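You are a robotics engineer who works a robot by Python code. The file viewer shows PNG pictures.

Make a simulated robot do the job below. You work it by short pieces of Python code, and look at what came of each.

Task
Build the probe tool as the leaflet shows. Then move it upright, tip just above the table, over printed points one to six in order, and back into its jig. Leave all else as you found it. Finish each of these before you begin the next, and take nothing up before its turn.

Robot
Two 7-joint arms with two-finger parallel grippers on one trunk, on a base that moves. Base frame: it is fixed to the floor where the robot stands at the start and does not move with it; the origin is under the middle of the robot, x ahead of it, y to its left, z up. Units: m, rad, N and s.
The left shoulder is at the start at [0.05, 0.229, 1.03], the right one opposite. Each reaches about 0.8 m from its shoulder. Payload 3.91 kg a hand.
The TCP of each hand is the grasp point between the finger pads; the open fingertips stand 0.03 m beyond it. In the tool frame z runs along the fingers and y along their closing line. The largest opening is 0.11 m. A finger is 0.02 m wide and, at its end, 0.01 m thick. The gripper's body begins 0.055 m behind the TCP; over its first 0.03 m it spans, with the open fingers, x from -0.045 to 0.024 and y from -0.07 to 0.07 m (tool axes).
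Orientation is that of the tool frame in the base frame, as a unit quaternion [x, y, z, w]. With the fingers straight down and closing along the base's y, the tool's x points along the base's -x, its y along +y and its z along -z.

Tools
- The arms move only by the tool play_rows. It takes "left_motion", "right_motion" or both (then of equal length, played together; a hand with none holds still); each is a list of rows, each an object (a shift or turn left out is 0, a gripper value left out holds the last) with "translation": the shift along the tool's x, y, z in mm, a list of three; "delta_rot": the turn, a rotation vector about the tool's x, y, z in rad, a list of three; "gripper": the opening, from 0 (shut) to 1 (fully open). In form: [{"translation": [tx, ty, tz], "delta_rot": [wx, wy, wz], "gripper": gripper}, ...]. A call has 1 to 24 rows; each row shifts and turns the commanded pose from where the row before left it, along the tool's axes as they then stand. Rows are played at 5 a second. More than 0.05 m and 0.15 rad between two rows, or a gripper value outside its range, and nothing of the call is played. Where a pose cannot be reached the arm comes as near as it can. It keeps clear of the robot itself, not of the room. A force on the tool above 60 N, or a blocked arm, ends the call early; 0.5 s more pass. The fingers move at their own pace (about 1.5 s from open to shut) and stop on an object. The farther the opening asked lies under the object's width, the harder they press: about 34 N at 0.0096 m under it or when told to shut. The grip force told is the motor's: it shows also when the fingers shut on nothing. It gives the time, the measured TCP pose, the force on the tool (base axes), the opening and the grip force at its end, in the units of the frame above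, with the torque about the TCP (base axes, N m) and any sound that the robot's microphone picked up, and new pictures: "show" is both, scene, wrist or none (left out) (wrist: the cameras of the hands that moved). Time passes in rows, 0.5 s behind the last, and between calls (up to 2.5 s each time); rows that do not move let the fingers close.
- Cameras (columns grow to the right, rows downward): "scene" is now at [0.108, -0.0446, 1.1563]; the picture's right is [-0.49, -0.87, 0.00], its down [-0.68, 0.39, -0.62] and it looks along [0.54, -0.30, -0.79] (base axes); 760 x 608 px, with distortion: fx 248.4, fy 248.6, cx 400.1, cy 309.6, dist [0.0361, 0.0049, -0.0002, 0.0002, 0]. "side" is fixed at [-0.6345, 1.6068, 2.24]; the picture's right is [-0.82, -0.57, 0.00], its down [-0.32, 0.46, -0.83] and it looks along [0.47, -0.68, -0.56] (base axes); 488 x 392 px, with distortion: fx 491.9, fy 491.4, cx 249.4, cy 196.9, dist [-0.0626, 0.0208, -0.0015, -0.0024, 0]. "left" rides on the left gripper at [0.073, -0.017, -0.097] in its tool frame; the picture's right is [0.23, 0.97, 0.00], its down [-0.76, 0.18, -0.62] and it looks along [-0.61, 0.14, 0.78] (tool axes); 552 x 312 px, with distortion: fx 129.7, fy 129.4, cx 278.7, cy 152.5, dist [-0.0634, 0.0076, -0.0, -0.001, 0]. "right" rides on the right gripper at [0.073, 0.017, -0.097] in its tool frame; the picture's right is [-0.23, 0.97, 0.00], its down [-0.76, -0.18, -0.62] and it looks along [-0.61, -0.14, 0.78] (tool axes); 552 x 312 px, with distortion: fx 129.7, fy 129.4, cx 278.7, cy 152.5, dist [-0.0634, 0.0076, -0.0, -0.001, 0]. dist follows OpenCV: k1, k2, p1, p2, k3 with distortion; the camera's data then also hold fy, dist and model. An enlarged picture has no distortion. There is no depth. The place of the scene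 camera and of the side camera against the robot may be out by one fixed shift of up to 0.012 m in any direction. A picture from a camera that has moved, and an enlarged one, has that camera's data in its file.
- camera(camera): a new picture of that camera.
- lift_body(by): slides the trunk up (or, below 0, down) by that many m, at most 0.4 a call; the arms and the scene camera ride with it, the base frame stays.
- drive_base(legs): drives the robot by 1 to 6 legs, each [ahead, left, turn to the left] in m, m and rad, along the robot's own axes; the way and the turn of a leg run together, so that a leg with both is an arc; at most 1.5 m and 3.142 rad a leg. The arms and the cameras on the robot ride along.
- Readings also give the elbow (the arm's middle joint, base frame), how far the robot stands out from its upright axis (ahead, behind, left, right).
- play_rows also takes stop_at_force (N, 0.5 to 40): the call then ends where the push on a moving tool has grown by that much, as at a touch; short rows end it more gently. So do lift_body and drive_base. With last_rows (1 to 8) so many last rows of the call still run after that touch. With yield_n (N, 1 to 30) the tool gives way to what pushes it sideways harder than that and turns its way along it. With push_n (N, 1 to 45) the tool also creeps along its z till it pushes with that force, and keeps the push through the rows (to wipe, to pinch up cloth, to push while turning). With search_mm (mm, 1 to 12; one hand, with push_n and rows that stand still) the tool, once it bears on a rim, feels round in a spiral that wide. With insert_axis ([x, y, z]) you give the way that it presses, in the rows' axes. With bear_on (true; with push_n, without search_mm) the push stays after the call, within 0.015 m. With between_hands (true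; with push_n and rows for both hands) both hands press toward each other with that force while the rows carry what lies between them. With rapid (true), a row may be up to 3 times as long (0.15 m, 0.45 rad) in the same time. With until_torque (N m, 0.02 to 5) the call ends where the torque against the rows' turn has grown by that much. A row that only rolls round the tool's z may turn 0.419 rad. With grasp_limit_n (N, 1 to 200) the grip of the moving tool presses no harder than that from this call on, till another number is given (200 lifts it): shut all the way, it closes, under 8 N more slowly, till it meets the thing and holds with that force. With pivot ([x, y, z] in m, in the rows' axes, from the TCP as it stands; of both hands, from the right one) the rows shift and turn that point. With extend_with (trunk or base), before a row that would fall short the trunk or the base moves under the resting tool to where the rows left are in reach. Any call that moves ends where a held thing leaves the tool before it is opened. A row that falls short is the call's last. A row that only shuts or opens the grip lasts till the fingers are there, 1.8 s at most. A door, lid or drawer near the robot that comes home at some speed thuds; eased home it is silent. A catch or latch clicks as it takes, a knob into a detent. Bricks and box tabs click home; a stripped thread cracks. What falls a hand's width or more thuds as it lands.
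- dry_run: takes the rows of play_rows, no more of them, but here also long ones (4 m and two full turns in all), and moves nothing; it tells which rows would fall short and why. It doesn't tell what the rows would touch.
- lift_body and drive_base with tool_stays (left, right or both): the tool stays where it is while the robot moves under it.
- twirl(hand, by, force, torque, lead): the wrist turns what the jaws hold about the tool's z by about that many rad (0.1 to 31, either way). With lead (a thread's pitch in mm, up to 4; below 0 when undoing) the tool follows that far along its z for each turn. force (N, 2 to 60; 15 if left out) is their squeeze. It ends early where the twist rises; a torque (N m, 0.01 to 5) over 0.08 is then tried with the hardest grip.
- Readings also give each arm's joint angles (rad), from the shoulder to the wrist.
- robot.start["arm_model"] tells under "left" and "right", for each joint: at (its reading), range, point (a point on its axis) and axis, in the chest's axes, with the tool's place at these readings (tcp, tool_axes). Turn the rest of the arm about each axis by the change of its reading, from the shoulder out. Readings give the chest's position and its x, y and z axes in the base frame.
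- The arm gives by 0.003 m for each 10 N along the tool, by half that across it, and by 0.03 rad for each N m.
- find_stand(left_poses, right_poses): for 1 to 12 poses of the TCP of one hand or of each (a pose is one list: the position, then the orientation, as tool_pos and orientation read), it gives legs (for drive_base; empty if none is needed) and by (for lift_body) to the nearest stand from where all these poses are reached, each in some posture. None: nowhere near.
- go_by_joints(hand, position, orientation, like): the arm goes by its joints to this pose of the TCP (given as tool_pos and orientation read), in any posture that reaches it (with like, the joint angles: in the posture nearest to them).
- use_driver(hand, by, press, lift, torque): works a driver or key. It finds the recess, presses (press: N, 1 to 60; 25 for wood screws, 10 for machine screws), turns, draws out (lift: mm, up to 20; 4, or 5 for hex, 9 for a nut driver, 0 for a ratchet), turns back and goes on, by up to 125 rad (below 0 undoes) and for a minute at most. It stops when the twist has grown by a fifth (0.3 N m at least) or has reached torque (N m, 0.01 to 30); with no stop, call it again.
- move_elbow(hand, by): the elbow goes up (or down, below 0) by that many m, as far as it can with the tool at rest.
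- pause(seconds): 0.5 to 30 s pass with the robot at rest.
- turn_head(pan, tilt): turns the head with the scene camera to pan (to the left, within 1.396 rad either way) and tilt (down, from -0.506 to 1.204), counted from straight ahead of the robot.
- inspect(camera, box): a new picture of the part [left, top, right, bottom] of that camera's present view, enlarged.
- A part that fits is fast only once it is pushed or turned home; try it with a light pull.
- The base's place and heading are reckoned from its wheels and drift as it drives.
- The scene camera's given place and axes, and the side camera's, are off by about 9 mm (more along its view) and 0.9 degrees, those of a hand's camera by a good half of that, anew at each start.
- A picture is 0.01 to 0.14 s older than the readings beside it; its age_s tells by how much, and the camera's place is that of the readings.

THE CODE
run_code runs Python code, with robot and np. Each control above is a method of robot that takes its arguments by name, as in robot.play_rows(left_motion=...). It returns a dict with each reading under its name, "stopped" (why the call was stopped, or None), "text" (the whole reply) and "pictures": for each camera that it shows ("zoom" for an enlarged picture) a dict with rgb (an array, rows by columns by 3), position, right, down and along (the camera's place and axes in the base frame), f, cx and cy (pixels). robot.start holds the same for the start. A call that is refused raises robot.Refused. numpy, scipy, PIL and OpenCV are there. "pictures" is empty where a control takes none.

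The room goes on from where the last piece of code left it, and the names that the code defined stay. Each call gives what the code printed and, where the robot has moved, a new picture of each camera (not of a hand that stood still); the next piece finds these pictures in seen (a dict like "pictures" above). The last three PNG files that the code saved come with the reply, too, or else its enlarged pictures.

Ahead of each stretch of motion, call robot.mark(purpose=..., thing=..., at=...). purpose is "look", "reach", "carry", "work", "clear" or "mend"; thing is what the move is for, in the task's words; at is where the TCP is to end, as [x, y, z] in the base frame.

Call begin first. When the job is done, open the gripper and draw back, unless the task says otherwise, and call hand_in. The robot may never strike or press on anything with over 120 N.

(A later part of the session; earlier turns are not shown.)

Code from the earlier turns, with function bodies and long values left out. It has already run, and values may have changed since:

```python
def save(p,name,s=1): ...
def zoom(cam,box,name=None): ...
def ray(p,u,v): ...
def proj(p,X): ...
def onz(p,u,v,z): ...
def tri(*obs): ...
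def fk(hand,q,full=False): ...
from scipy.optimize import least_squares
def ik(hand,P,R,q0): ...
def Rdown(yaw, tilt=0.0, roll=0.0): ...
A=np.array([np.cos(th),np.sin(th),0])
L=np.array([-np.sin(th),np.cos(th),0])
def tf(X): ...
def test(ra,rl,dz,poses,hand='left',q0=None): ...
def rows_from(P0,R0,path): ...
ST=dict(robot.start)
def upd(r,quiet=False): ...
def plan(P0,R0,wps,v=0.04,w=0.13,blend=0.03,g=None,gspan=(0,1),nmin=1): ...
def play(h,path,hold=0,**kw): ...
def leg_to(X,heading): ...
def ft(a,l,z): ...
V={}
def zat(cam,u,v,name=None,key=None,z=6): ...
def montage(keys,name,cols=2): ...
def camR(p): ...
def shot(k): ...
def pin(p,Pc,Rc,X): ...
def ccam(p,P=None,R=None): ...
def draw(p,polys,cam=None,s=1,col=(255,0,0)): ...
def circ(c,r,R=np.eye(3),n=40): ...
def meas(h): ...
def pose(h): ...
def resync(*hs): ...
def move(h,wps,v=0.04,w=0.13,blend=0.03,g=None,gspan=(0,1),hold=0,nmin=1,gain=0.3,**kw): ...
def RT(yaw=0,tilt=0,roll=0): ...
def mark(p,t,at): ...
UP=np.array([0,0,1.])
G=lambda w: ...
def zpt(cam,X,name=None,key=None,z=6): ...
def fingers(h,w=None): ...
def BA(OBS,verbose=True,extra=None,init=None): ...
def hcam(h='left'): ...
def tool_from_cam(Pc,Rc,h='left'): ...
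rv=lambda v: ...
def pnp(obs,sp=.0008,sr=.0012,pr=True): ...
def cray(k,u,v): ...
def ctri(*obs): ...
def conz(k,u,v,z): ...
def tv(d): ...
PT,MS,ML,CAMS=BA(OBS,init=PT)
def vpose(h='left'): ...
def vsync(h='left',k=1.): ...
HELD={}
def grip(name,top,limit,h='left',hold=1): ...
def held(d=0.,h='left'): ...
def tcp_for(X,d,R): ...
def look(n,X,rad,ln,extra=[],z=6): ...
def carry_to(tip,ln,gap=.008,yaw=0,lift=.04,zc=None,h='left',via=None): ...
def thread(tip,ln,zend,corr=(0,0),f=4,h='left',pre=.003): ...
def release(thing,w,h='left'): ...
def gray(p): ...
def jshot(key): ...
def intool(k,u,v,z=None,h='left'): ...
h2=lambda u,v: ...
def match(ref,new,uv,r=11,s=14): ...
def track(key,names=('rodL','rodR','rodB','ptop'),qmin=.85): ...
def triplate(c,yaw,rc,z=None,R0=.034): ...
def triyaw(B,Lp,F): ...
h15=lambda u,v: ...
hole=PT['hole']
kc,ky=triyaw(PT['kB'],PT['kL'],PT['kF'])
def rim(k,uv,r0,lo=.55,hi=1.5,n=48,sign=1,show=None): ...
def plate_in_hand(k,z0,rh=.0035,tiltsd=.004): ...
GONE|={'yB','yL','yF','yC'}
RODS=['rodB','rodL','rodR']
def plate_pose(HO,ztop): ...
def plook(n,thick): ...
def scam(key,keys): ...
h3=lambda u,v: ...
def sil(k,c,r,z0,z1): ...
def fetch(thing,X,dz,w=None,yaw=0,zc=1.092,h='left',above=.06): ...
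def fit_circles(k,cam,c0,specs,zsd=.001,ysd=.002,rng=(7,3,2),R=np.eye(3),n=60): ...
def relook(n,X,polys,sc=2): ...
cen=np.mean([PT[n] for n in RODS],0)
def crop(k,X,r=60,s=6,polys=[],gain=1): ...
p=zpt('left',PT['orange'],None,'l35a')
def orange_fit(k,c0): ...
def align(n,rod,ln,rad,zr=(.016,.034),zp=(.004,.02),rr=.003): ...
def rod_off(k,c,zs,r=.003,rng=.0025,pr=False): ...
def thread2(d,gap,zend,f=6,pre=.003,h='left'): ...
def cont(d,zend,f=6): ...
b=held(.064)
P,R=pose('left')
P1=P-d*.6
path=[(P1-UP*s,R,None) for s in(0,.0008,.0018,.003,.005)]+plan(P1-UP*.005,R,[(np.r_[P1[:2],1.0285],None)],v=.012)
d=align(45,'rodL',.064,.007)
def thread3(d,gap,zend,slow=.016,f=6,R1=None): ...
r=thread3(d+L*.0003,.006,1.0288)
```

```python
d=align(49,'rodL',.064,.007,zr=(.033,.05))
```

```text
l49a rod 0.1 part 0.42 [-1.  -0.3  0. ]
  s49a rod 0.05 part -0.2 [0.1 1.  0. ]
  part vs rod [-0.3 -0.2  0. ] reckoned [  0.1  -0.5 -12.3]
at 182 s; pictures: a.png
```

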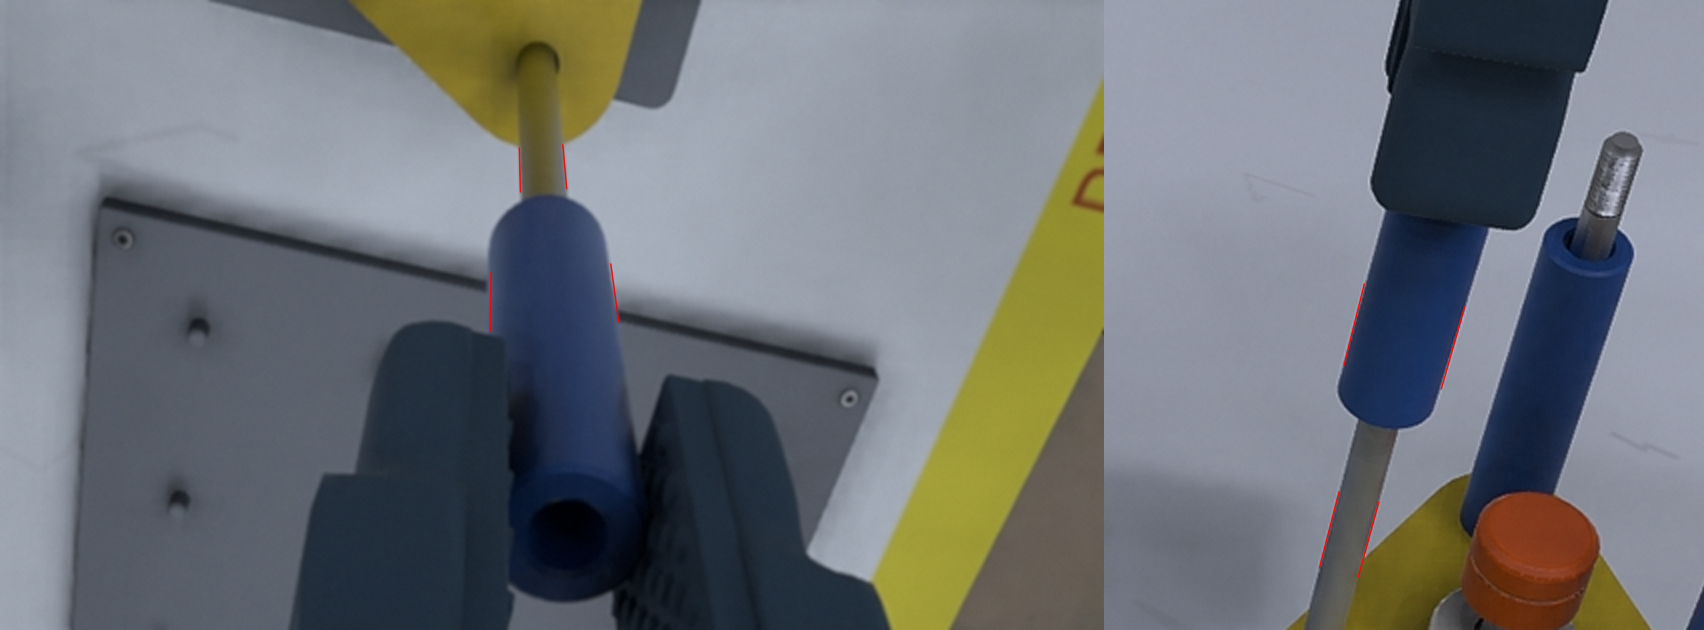

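```python
def ease(d,zend,f=6):
    P,R=pose('left');P1=P-d
    path=[(P1-UP*s,R,None) for s in(-.0002,0,.0008,.0018,.003,.005)]+plan(P1-UP*.005,R,[(np.r_[P1[:2],zend],None)],v=.012)
    r=play('left',path,2,stop_at_force=f);resync('left');vsync(k=.6);print(tf(pose('left')[0]),ST['left_force']);return r
r=ease(d,1.0288)
assert not r['stopped']
release('blue spacer 3',.028)
fetch('black top plate',kc+A*.0085,.022,w=.096,yaw=90)
save(track('s48j',names=('rodL','rodR','rodB')),'c.png')
p=zpt('left',kc,None,'l48a',z=3.5);save(draw(p,[triplate(kc,ky,.013)]+fingers('left'),s=2),'a.png')
```

```text
[-0.017   0.0273  1.0295] [0.6, 1.4, 1.2]
left at [-0.0173  0.0287  1.0289] err mm [-0.3  1.4 -0.6] rot [ 0.002 -0.002 -0.002] F [0.1, -0.2, 0.4] w 0.0284 gf 0.0 t 187.3 left_mean force: [0.34, 0.48, 0.15] right_mean force: [0.18, -0.16, 0.23]
at grasp, off [ 0.   0.6 -0. ] w 0.0964 F [-0.1, -0.8, -0.9]
track ['hBL', 'hBR', 'hFL', 'hFR', 'bolt'] {'rodL': ([0.6, 0.2], 0.96), 'rodR': ([0.1, 0.3], 0.98), 'rodB': ([0.3, -0.1], 0.97)}
at 191 s; pictures: scene, left, side, c.png, a.png
```

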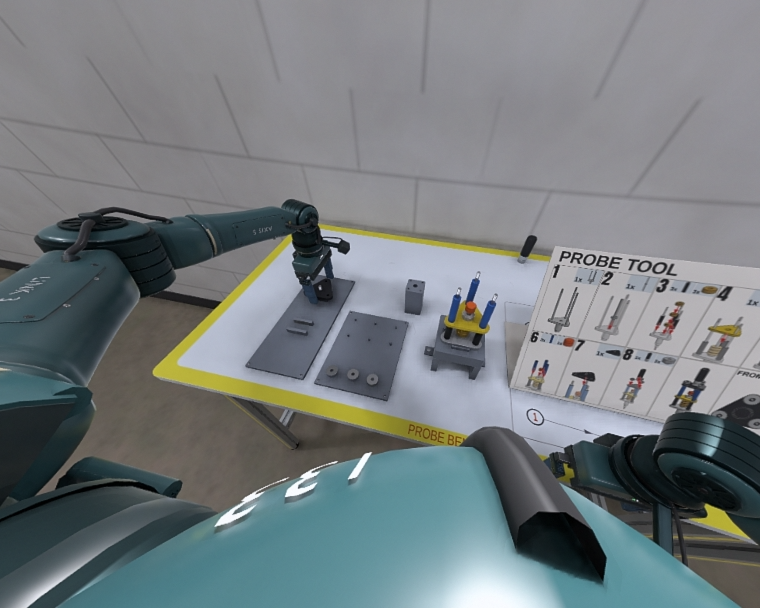

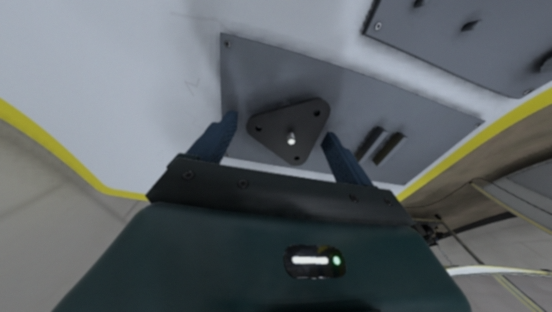

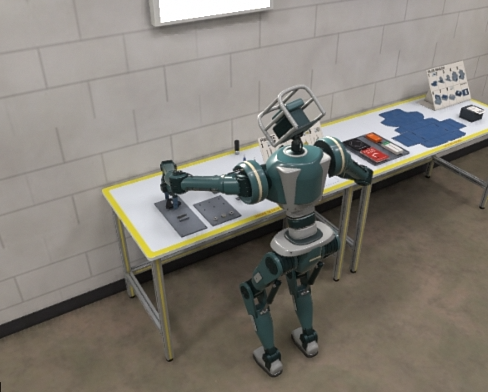

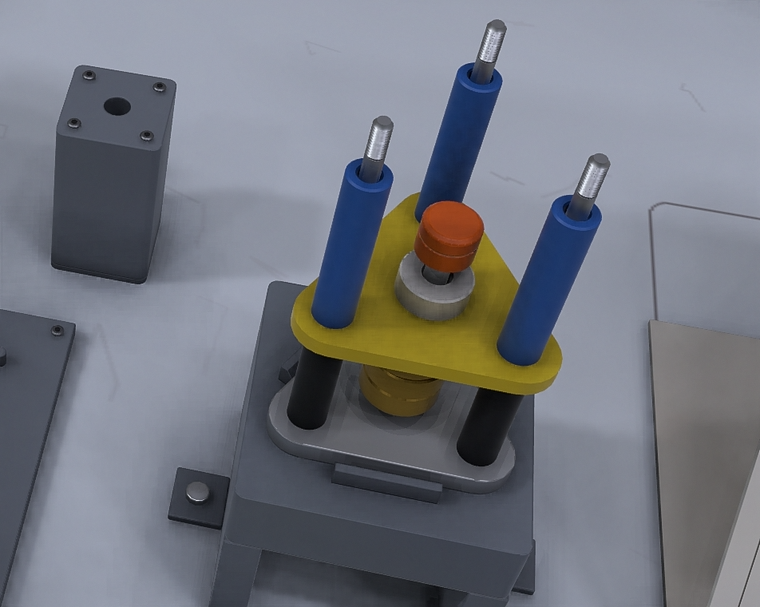

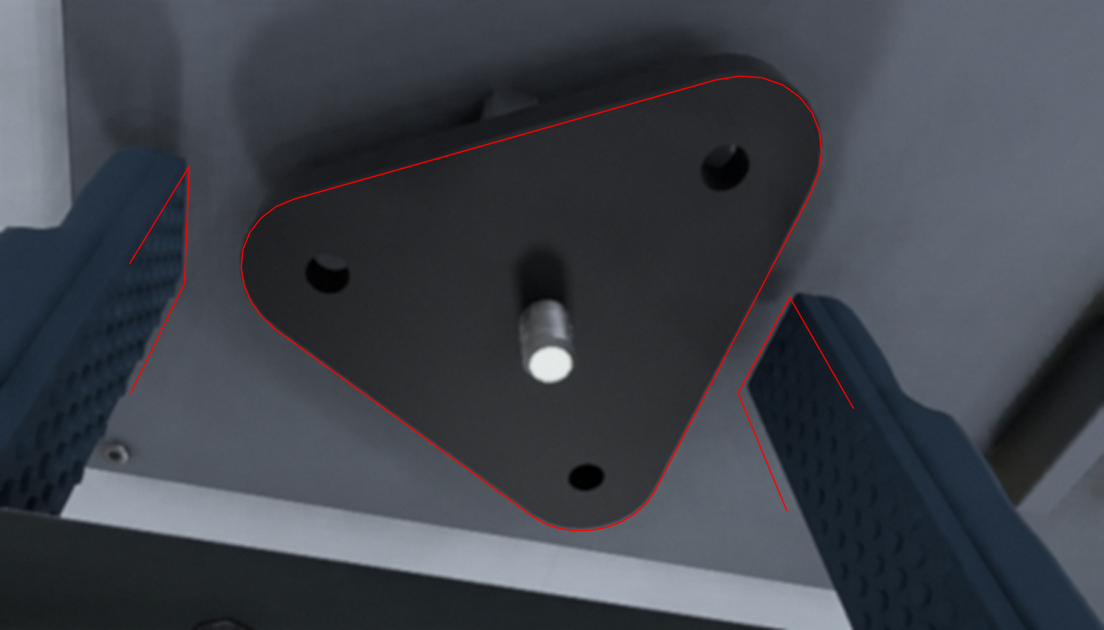

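```python
grip('black',kc,22);GONE|={'kB','kL','kF','stud'};assert .07<ST['left_grip_width']<.08
def plate_in_hand2(k,z0,specs):
    Pc,Rc=hcam();p=V[k]
    def model(x):
        an=-np.pi/2+x[3]-np.arange(3)*2*np.pi/3
        return x[:3]+(np.c_[np.cos(an),np.sin(an),0*an]*.034)@rv([x[4],x[5],0]).T
    x0=np.array([HELD['top'][0],.0085,z0,0,0,0])
    obs=np.array([pin(p,Pc,Rc,fit_circles(k,(Pc,Rc),X,specs,zsd=.0002,ysd=.01,rng=(6,3,2)))[0] for X in model(x0)])
    f=lambda x:np.r_[((pin(p,Pc,Rc,model(x))-obs)/.3).ravel(),(x[2]-z0)/.001,x[4:]/.004]
    s=least_squares(f,x0,x_scale=.001);print('  plate in hand',(s.x*1000).round(1),'res',s.fun.round(1))
    return s.x,model(s.x)
ztip=np.mean([PT[n][2] for n in RODS]);z0=HELD['top'][2]
p=zpt('left',kc,None,'l50a',z=4.5);x,HO=plate_in_hand2('l50a',z0,[(.0033,0,1,(60,300))])
assert abs(x[0])<.003 and abs(x[1]-.0085)<.001 and abs(x[3])<.03
T,Rt,yw=plate_pose(HO,ztip+.008+.006);print(tf(T),yw)
mark('carry','black top plate',[T[0],T[1],1.043])
P,R=pose('left');dd=(P-T)*[1,1,0];dd/=np.linalg.norm(dd)
r=move('left',[(P+UP*.045,None),(T+dd*.13+UP*.008,Rt),(T+UP*.004,None),(T,None)],blend=.025,hold=1,gain=0);vsync(k=.8)
plook(51,.008)
```

```text
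left at [0.1178 0.391  0.8524] err mm [0.7 1.7 1. ] rot [-0.    -0.002 -0.001] F [0.3, 0.1, -0.3] w 0.076 gf 19.1 t 192.5 left_mean force: [0.23, -0.04, 0.24] right_mean force: [0.01, 0.0, -0.02]
in hand mm [ 0.8  8.7 22. ]
  circle fit [  0.66 -25.56  22.03] n 42 med res px 0.04
  circle fit [-29.68  25.34  22.04] n 42 med res px 0.24
  circle fit [29.62 26.02 22.02] n 42 med res px 0.18
  plate in hand [ 0.5  8.5 21.5 12.4 -0.6 -1.8] res [-0.1  0.   0.1 -0.3  0.1  0.2 -0.6 -0.1 -0.4]
[ 0.0068 -0.0004  1.0682] 90.03837894258537
left at [ 0.0061 -0.0007  1.0672] err mm [-0.6 -0.3 -1. ] rot [-0.002 -0.004 -0.001] F [-0.7, 0.2, -1.3] w 0.076 gf 19.4 t 196.0
rodB [ 0.1 -1.  12.9]
rodL [-0.3 -0.7 13.1]
rodR [-0.2 -1.  12.8]
at 196 s; pictures: scene, left, side, a.png, b.png, c.png
```

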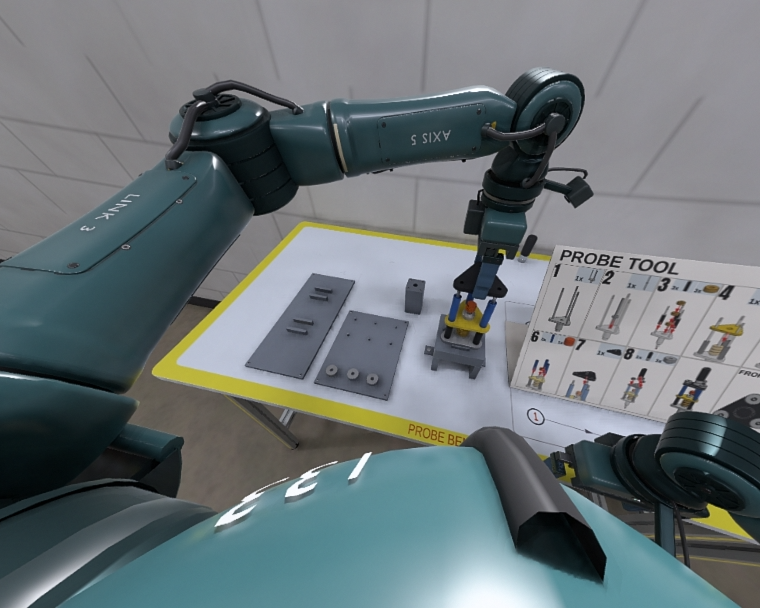

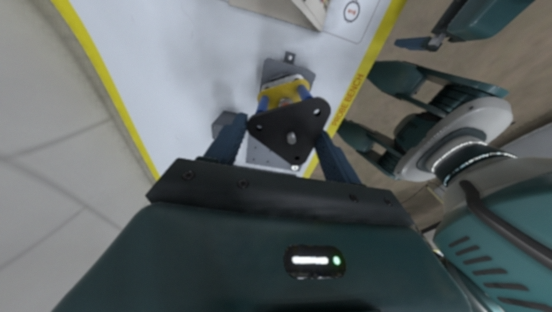

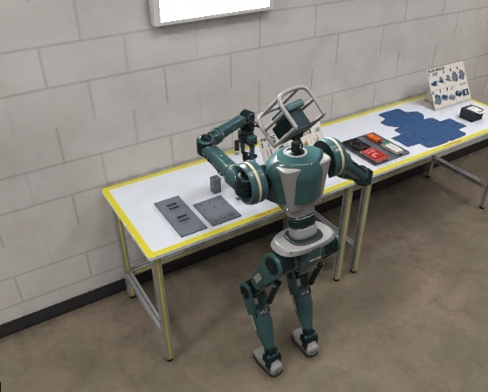

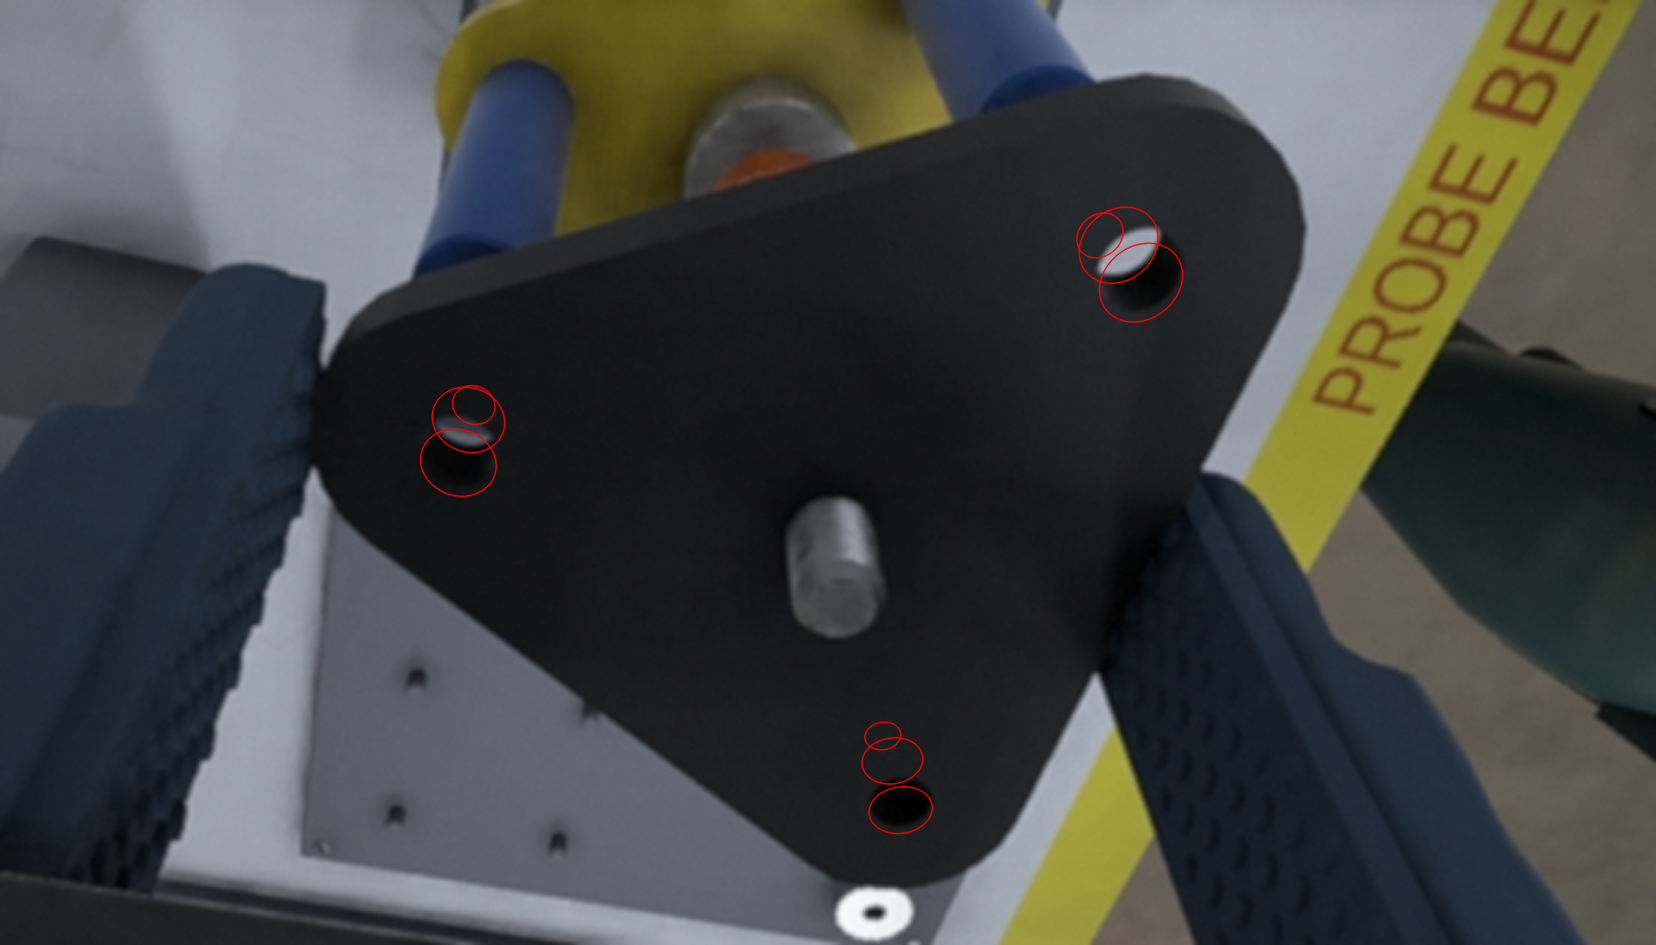

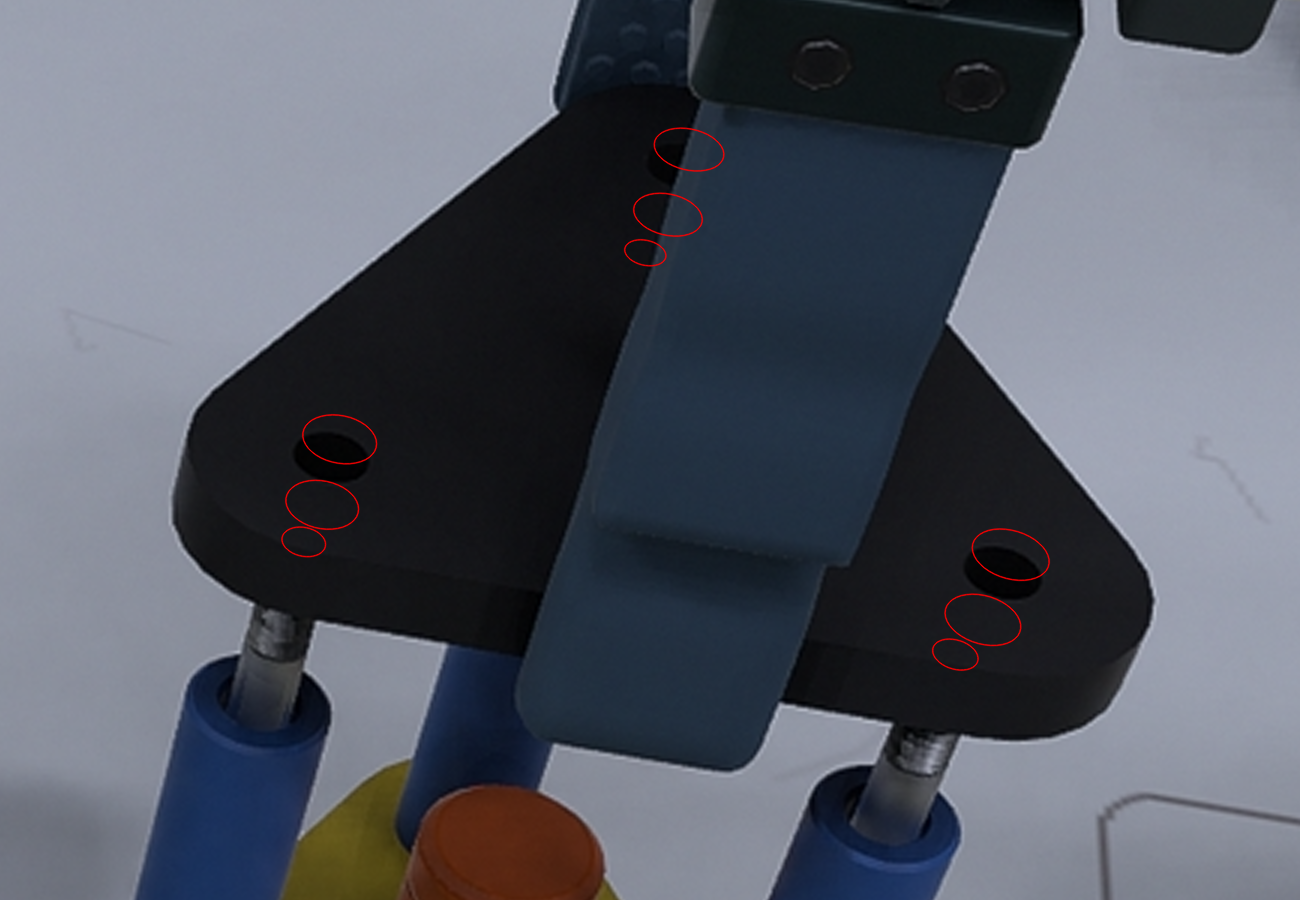

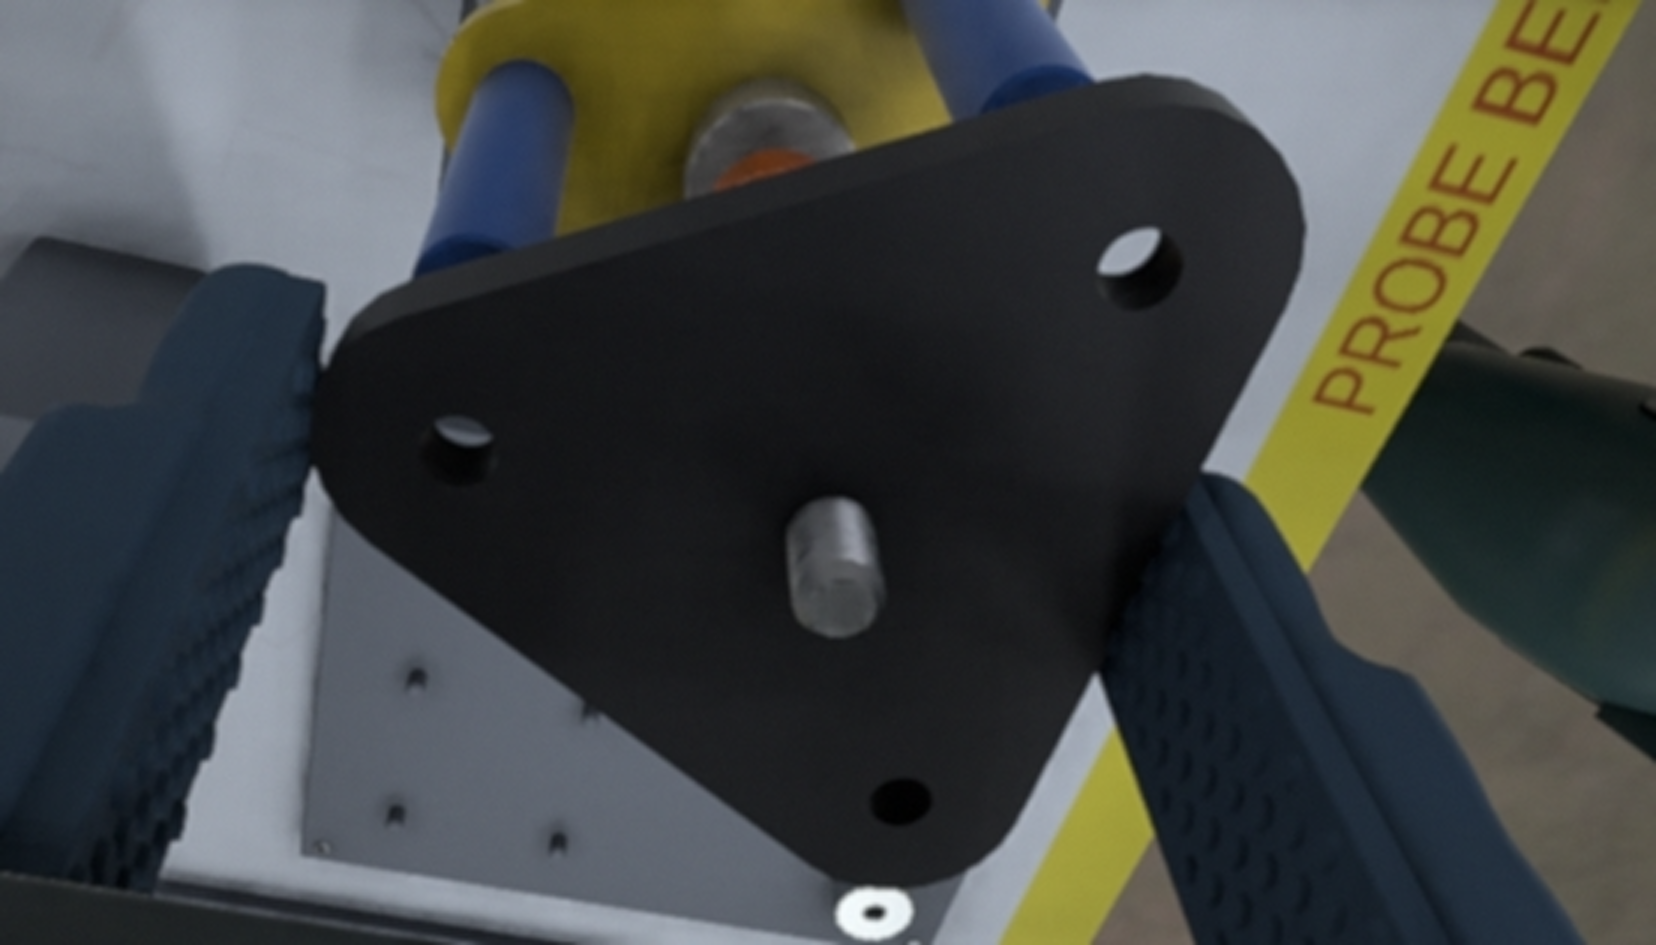

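```python
scam('s51j',['s51a'])
zpt('left',PT['hFR'],None,'l51b');zpt('left',PT['nutM'],None,'l51c');zat('left',290,70,None,'l51d');zat('left',290,70,None,'l51e')
montage([draw(V[k],[[PT[n]] for n in('hFL','hFR','hBL','hBR','nutL','nutM','nutR','t2FL','t2BR')],s=1.5) for k in('l51b','l51c','l51d')],'a.png')
for nm in('rodL','rodR'):
    o,n=rod_off('s51a',PT[nm],np.linspace(1.016,1.024,8),pr=True);print(nm,round(o*1000,2),tv(n/1000))
for nm,u in(('rodL',h3(332+500,457+450)),('rodR',h3(1003+500,573+450))):
    X0=conz('s51a',*u,1.0445);X=fit_circles('s51a',CAMS['s51a'],X0,[(.0033,0,1,(0,360))],zsd=.0001,ysd=.01,rng=(3,2));print(nm,tv(X-PT[nm]),pin(V['s51a'],*CAMS['s51a'],X))
for nm in('rodB','rodR'):
    o,n=rod_off('l51a',PT[nm],np.linspace(.97,1.0,8),r=.007,pr=True);print('spacer',nm,round(o*1000,2),tv(n/1000))
```

```text
track ['hBL', 'hBR', 'hFL', 'hFR', 'bolt'] {}
   width 5.85
rodL -0.18 [0.1 1.  0. ]
   width 5.9
rodR -0.45 [0.3 1.  0. ]
  circle fit [ 600.4  -166.13 1044.5 ] n 62 med res px 0.2
rodL [-1.8 -0.4 12. ] [[276.6176 302.0025]]
  circle fit [ 575.44 -219.51 1044.5 ] n 62 med res px 0.19
rodR [-1.6 -0.7 11.7] [[500.3545 340.541 ]]
   width 14.1
spacer rodB -2.4 [-1.   0.1  0. ]
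   width 14.3
spacer rodR -0.25 [-0.6 -0.8  0. ]
at 196 s; pictures: a.png
```

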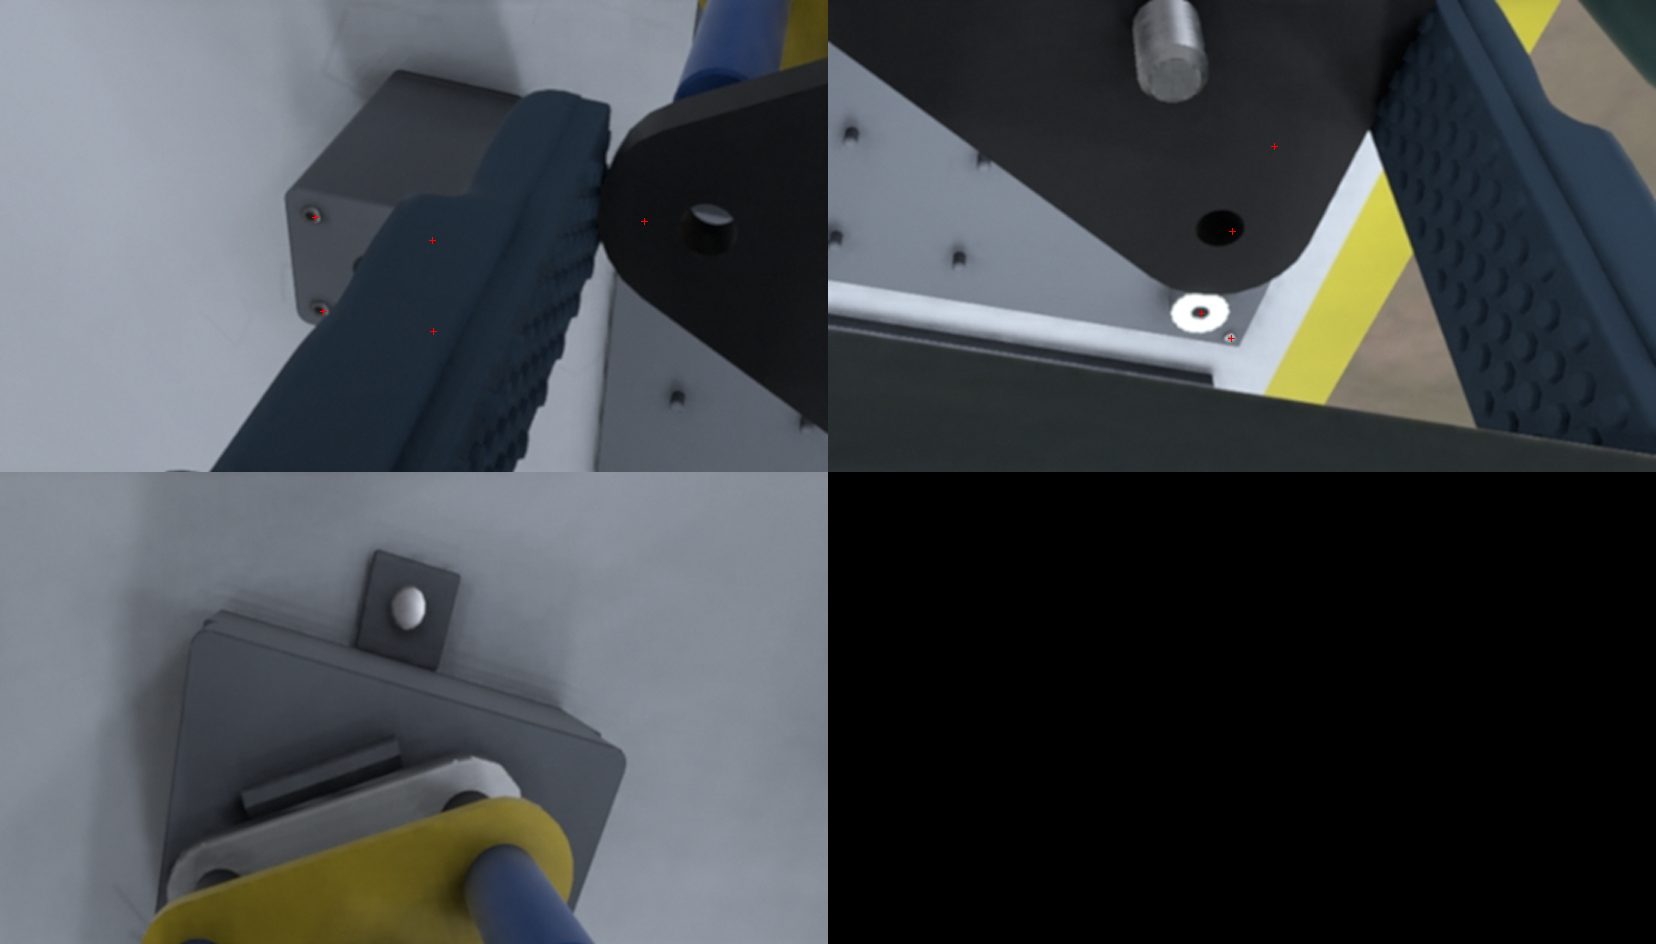

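```python
pnp({'l51b':dict(hBR=h15(311,214),hBL=h15(319.5,310)),'l51c':dict(nutL=h15(372.5,312.5),t2FL=h15(402.5,338)),'l51a':{},'l51d':{}})
for nm in('rodB','rodR'):
    o,n=rod_off('l51a',PT[nm],np.linspace(.97,1.0,8),r=.007,pr=True);print('spacer',nm,round(o*1000,2),tv(n/1000))
UL={'rodB':h3(458,451),'rodL':h3(901,801),'rodR':h3(1140,268)};US={'rodL':(276.6,302.0),'rodR':(500.35,340.5)}
for nm in US:
    X,e=ctri(('l51a',*UL[nm]),('s51a',*US[nm]));print(nm,tv(X-PT[nm]),e);zz=X[2]
print('B',tv(conz('l51a',*UL['rodB'],zz)-PT['rodB']))
polys=[l for n in RODS for l in sil('l51a',PT[n],.007,.95,1.012)]+[circ(np.r_[PT[n][:2],1.0125],.007) for n in RODS]+[circ(np.r_[PT[n][:2],.9485],.007) for n in RODS]
save(draw(V['l51a'],polys,cam=CAMS['l51a'],s=3)[:500],'a.png')
```

```text
pnp [-0.2  1.  -0.6  0.1  0.1  0.1] res [ 0.3  0.8  0.2 -0.6 -0.4  0.2 -0.1 -0.3]
   width 13.95
spacer rodB -1.73 [-1.   0.1  0. ]
   width 14.05
spacer rodR -0.48 [-0.6 -0.8  0. ]
rodL [-1.1 -0.4 11.4] [0.14, 0.14]
rodR [-0.7 -1.  10.9] [0.04, 0.04]
B [-0.3 -0.5 11. ]
at 196 s; pictures: a.png
```

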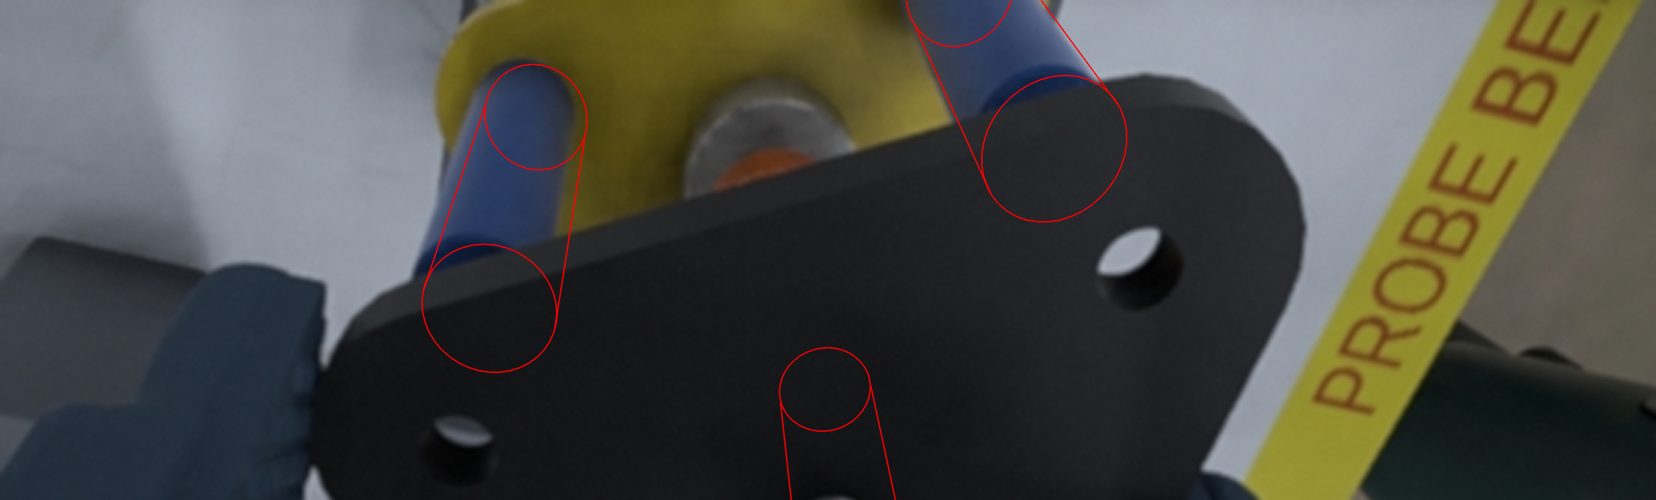

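```python
r=thread3(-(A*.0012+L*.0002),.003,1.0425,slow=.017,R1=rv([0,0,-.004])@pose('left')[1])
p=zpt('scene',hole+UP*.11,'b.png','s52');p=zpt('left',held(0),None,'l52',z=4);save(p,'a.png',2)
```

```text
STOPPED: stopped in row 11 (left hand): the force on the tool changed by as much as was asked; the commanded pose now lies on the row's line, as far along as the tool got
thread [ 0.0073 -0.0002  1.0503] [-0.6, 0.8, 0.1]
at 199 s; pictures: scene, left, side, b.png, a.png
```

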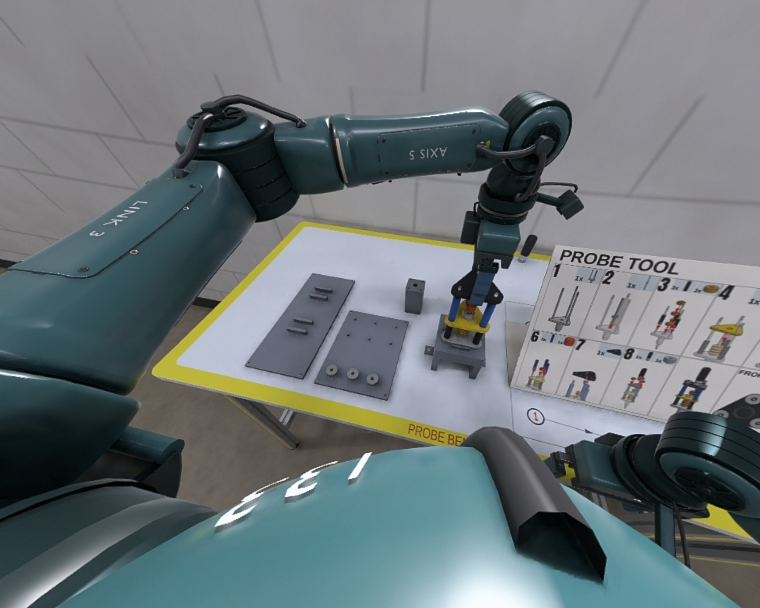

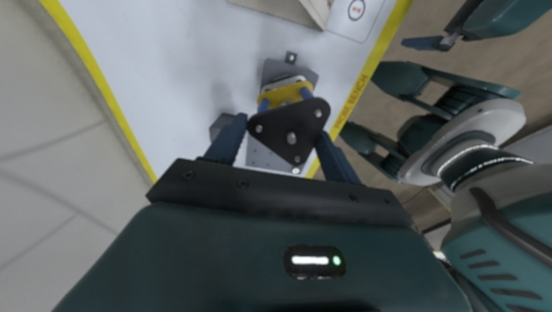

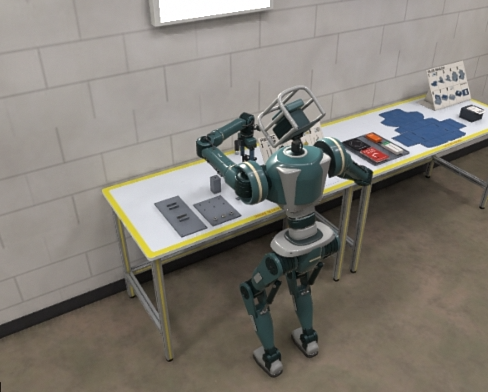

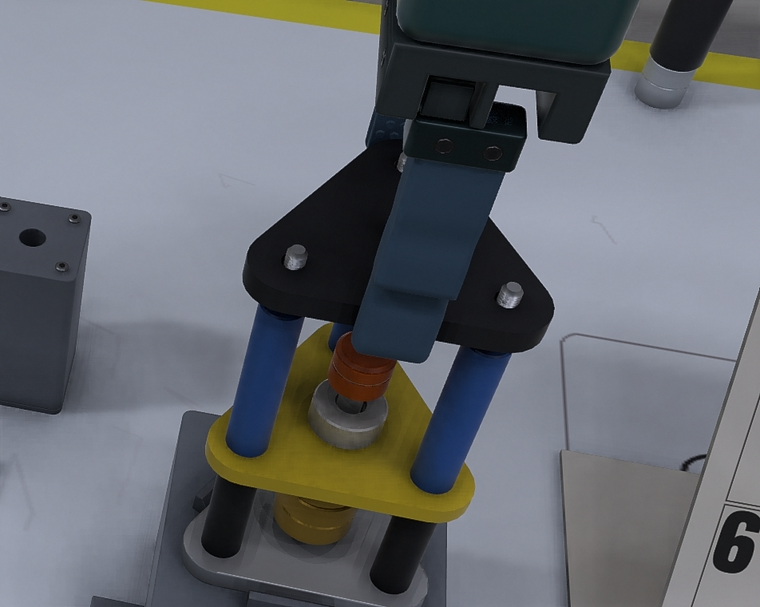

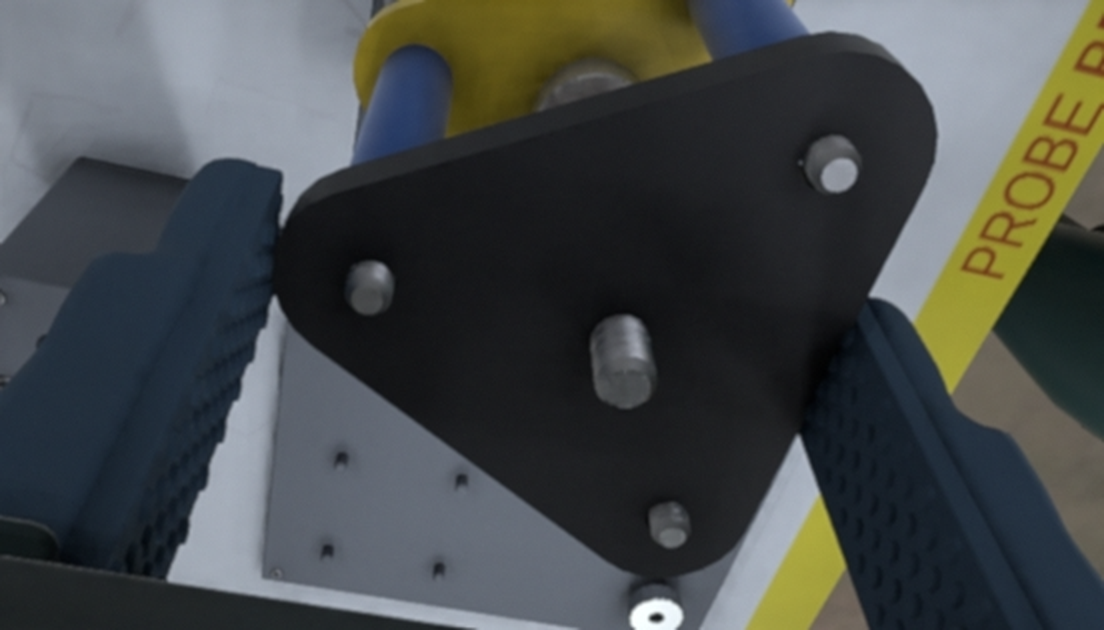

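```python
ims=[]
for nm in RODS:
    X=np.r_[PT[nm][:2],1.029];zpt('left',X,None,'l53'+nm);ims.append(crop('l53'+nm,X,r=34,s=7,gain=4.5))
zpt('scene',cen,None,'s53a');ims+=[crop('s53a',np.r_[PT[nm][:2],1.029],r=34,s=7,gain=4.5) for nm in('rodL','rodR')]
montage(ims,'a.png',cols=3)
```

```text
at 199 s; pictures: a.png
```

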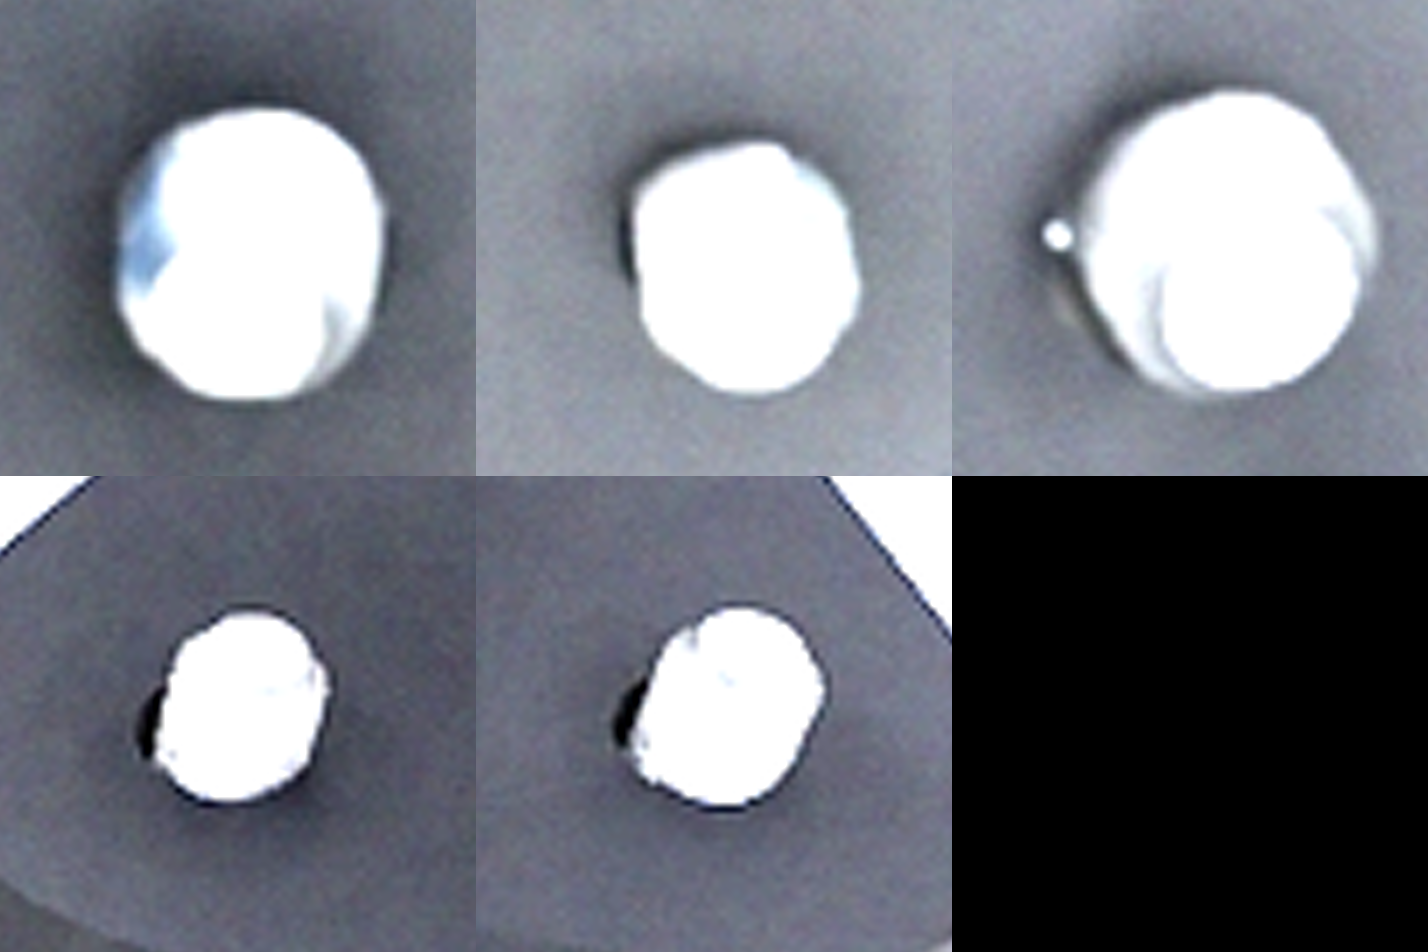

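```python
P,R=pose('left');P1=P-A*.00025-L*.0004
path=[(P1-UP*s,R,None) for s in(-.0002,0,.0008,.0018,.003,.005,.007,.0085)]
r=play('left',path,2,stop_at_force=6);resync('left');vsync(k=.6);print(tf(pose('left')[0]),ST['left_force'])
p=zpt('scene',hole+UP*.11,'b.png','s52');p=zpt('left',held(0),None,'l52',z=4);save(p,'a.png',2)
```

```text
STOPPED: stopped in row 7 (left hand): the force on the tool changed by as much as was asked; the commanded pose now lies on the row's line, as far along as the tool got
[ 0.0073 -0.0003  1.0503] [-0.6, -0.4, 0.6]
at 200 s; pictures: scene, side, b.png, a.png
```

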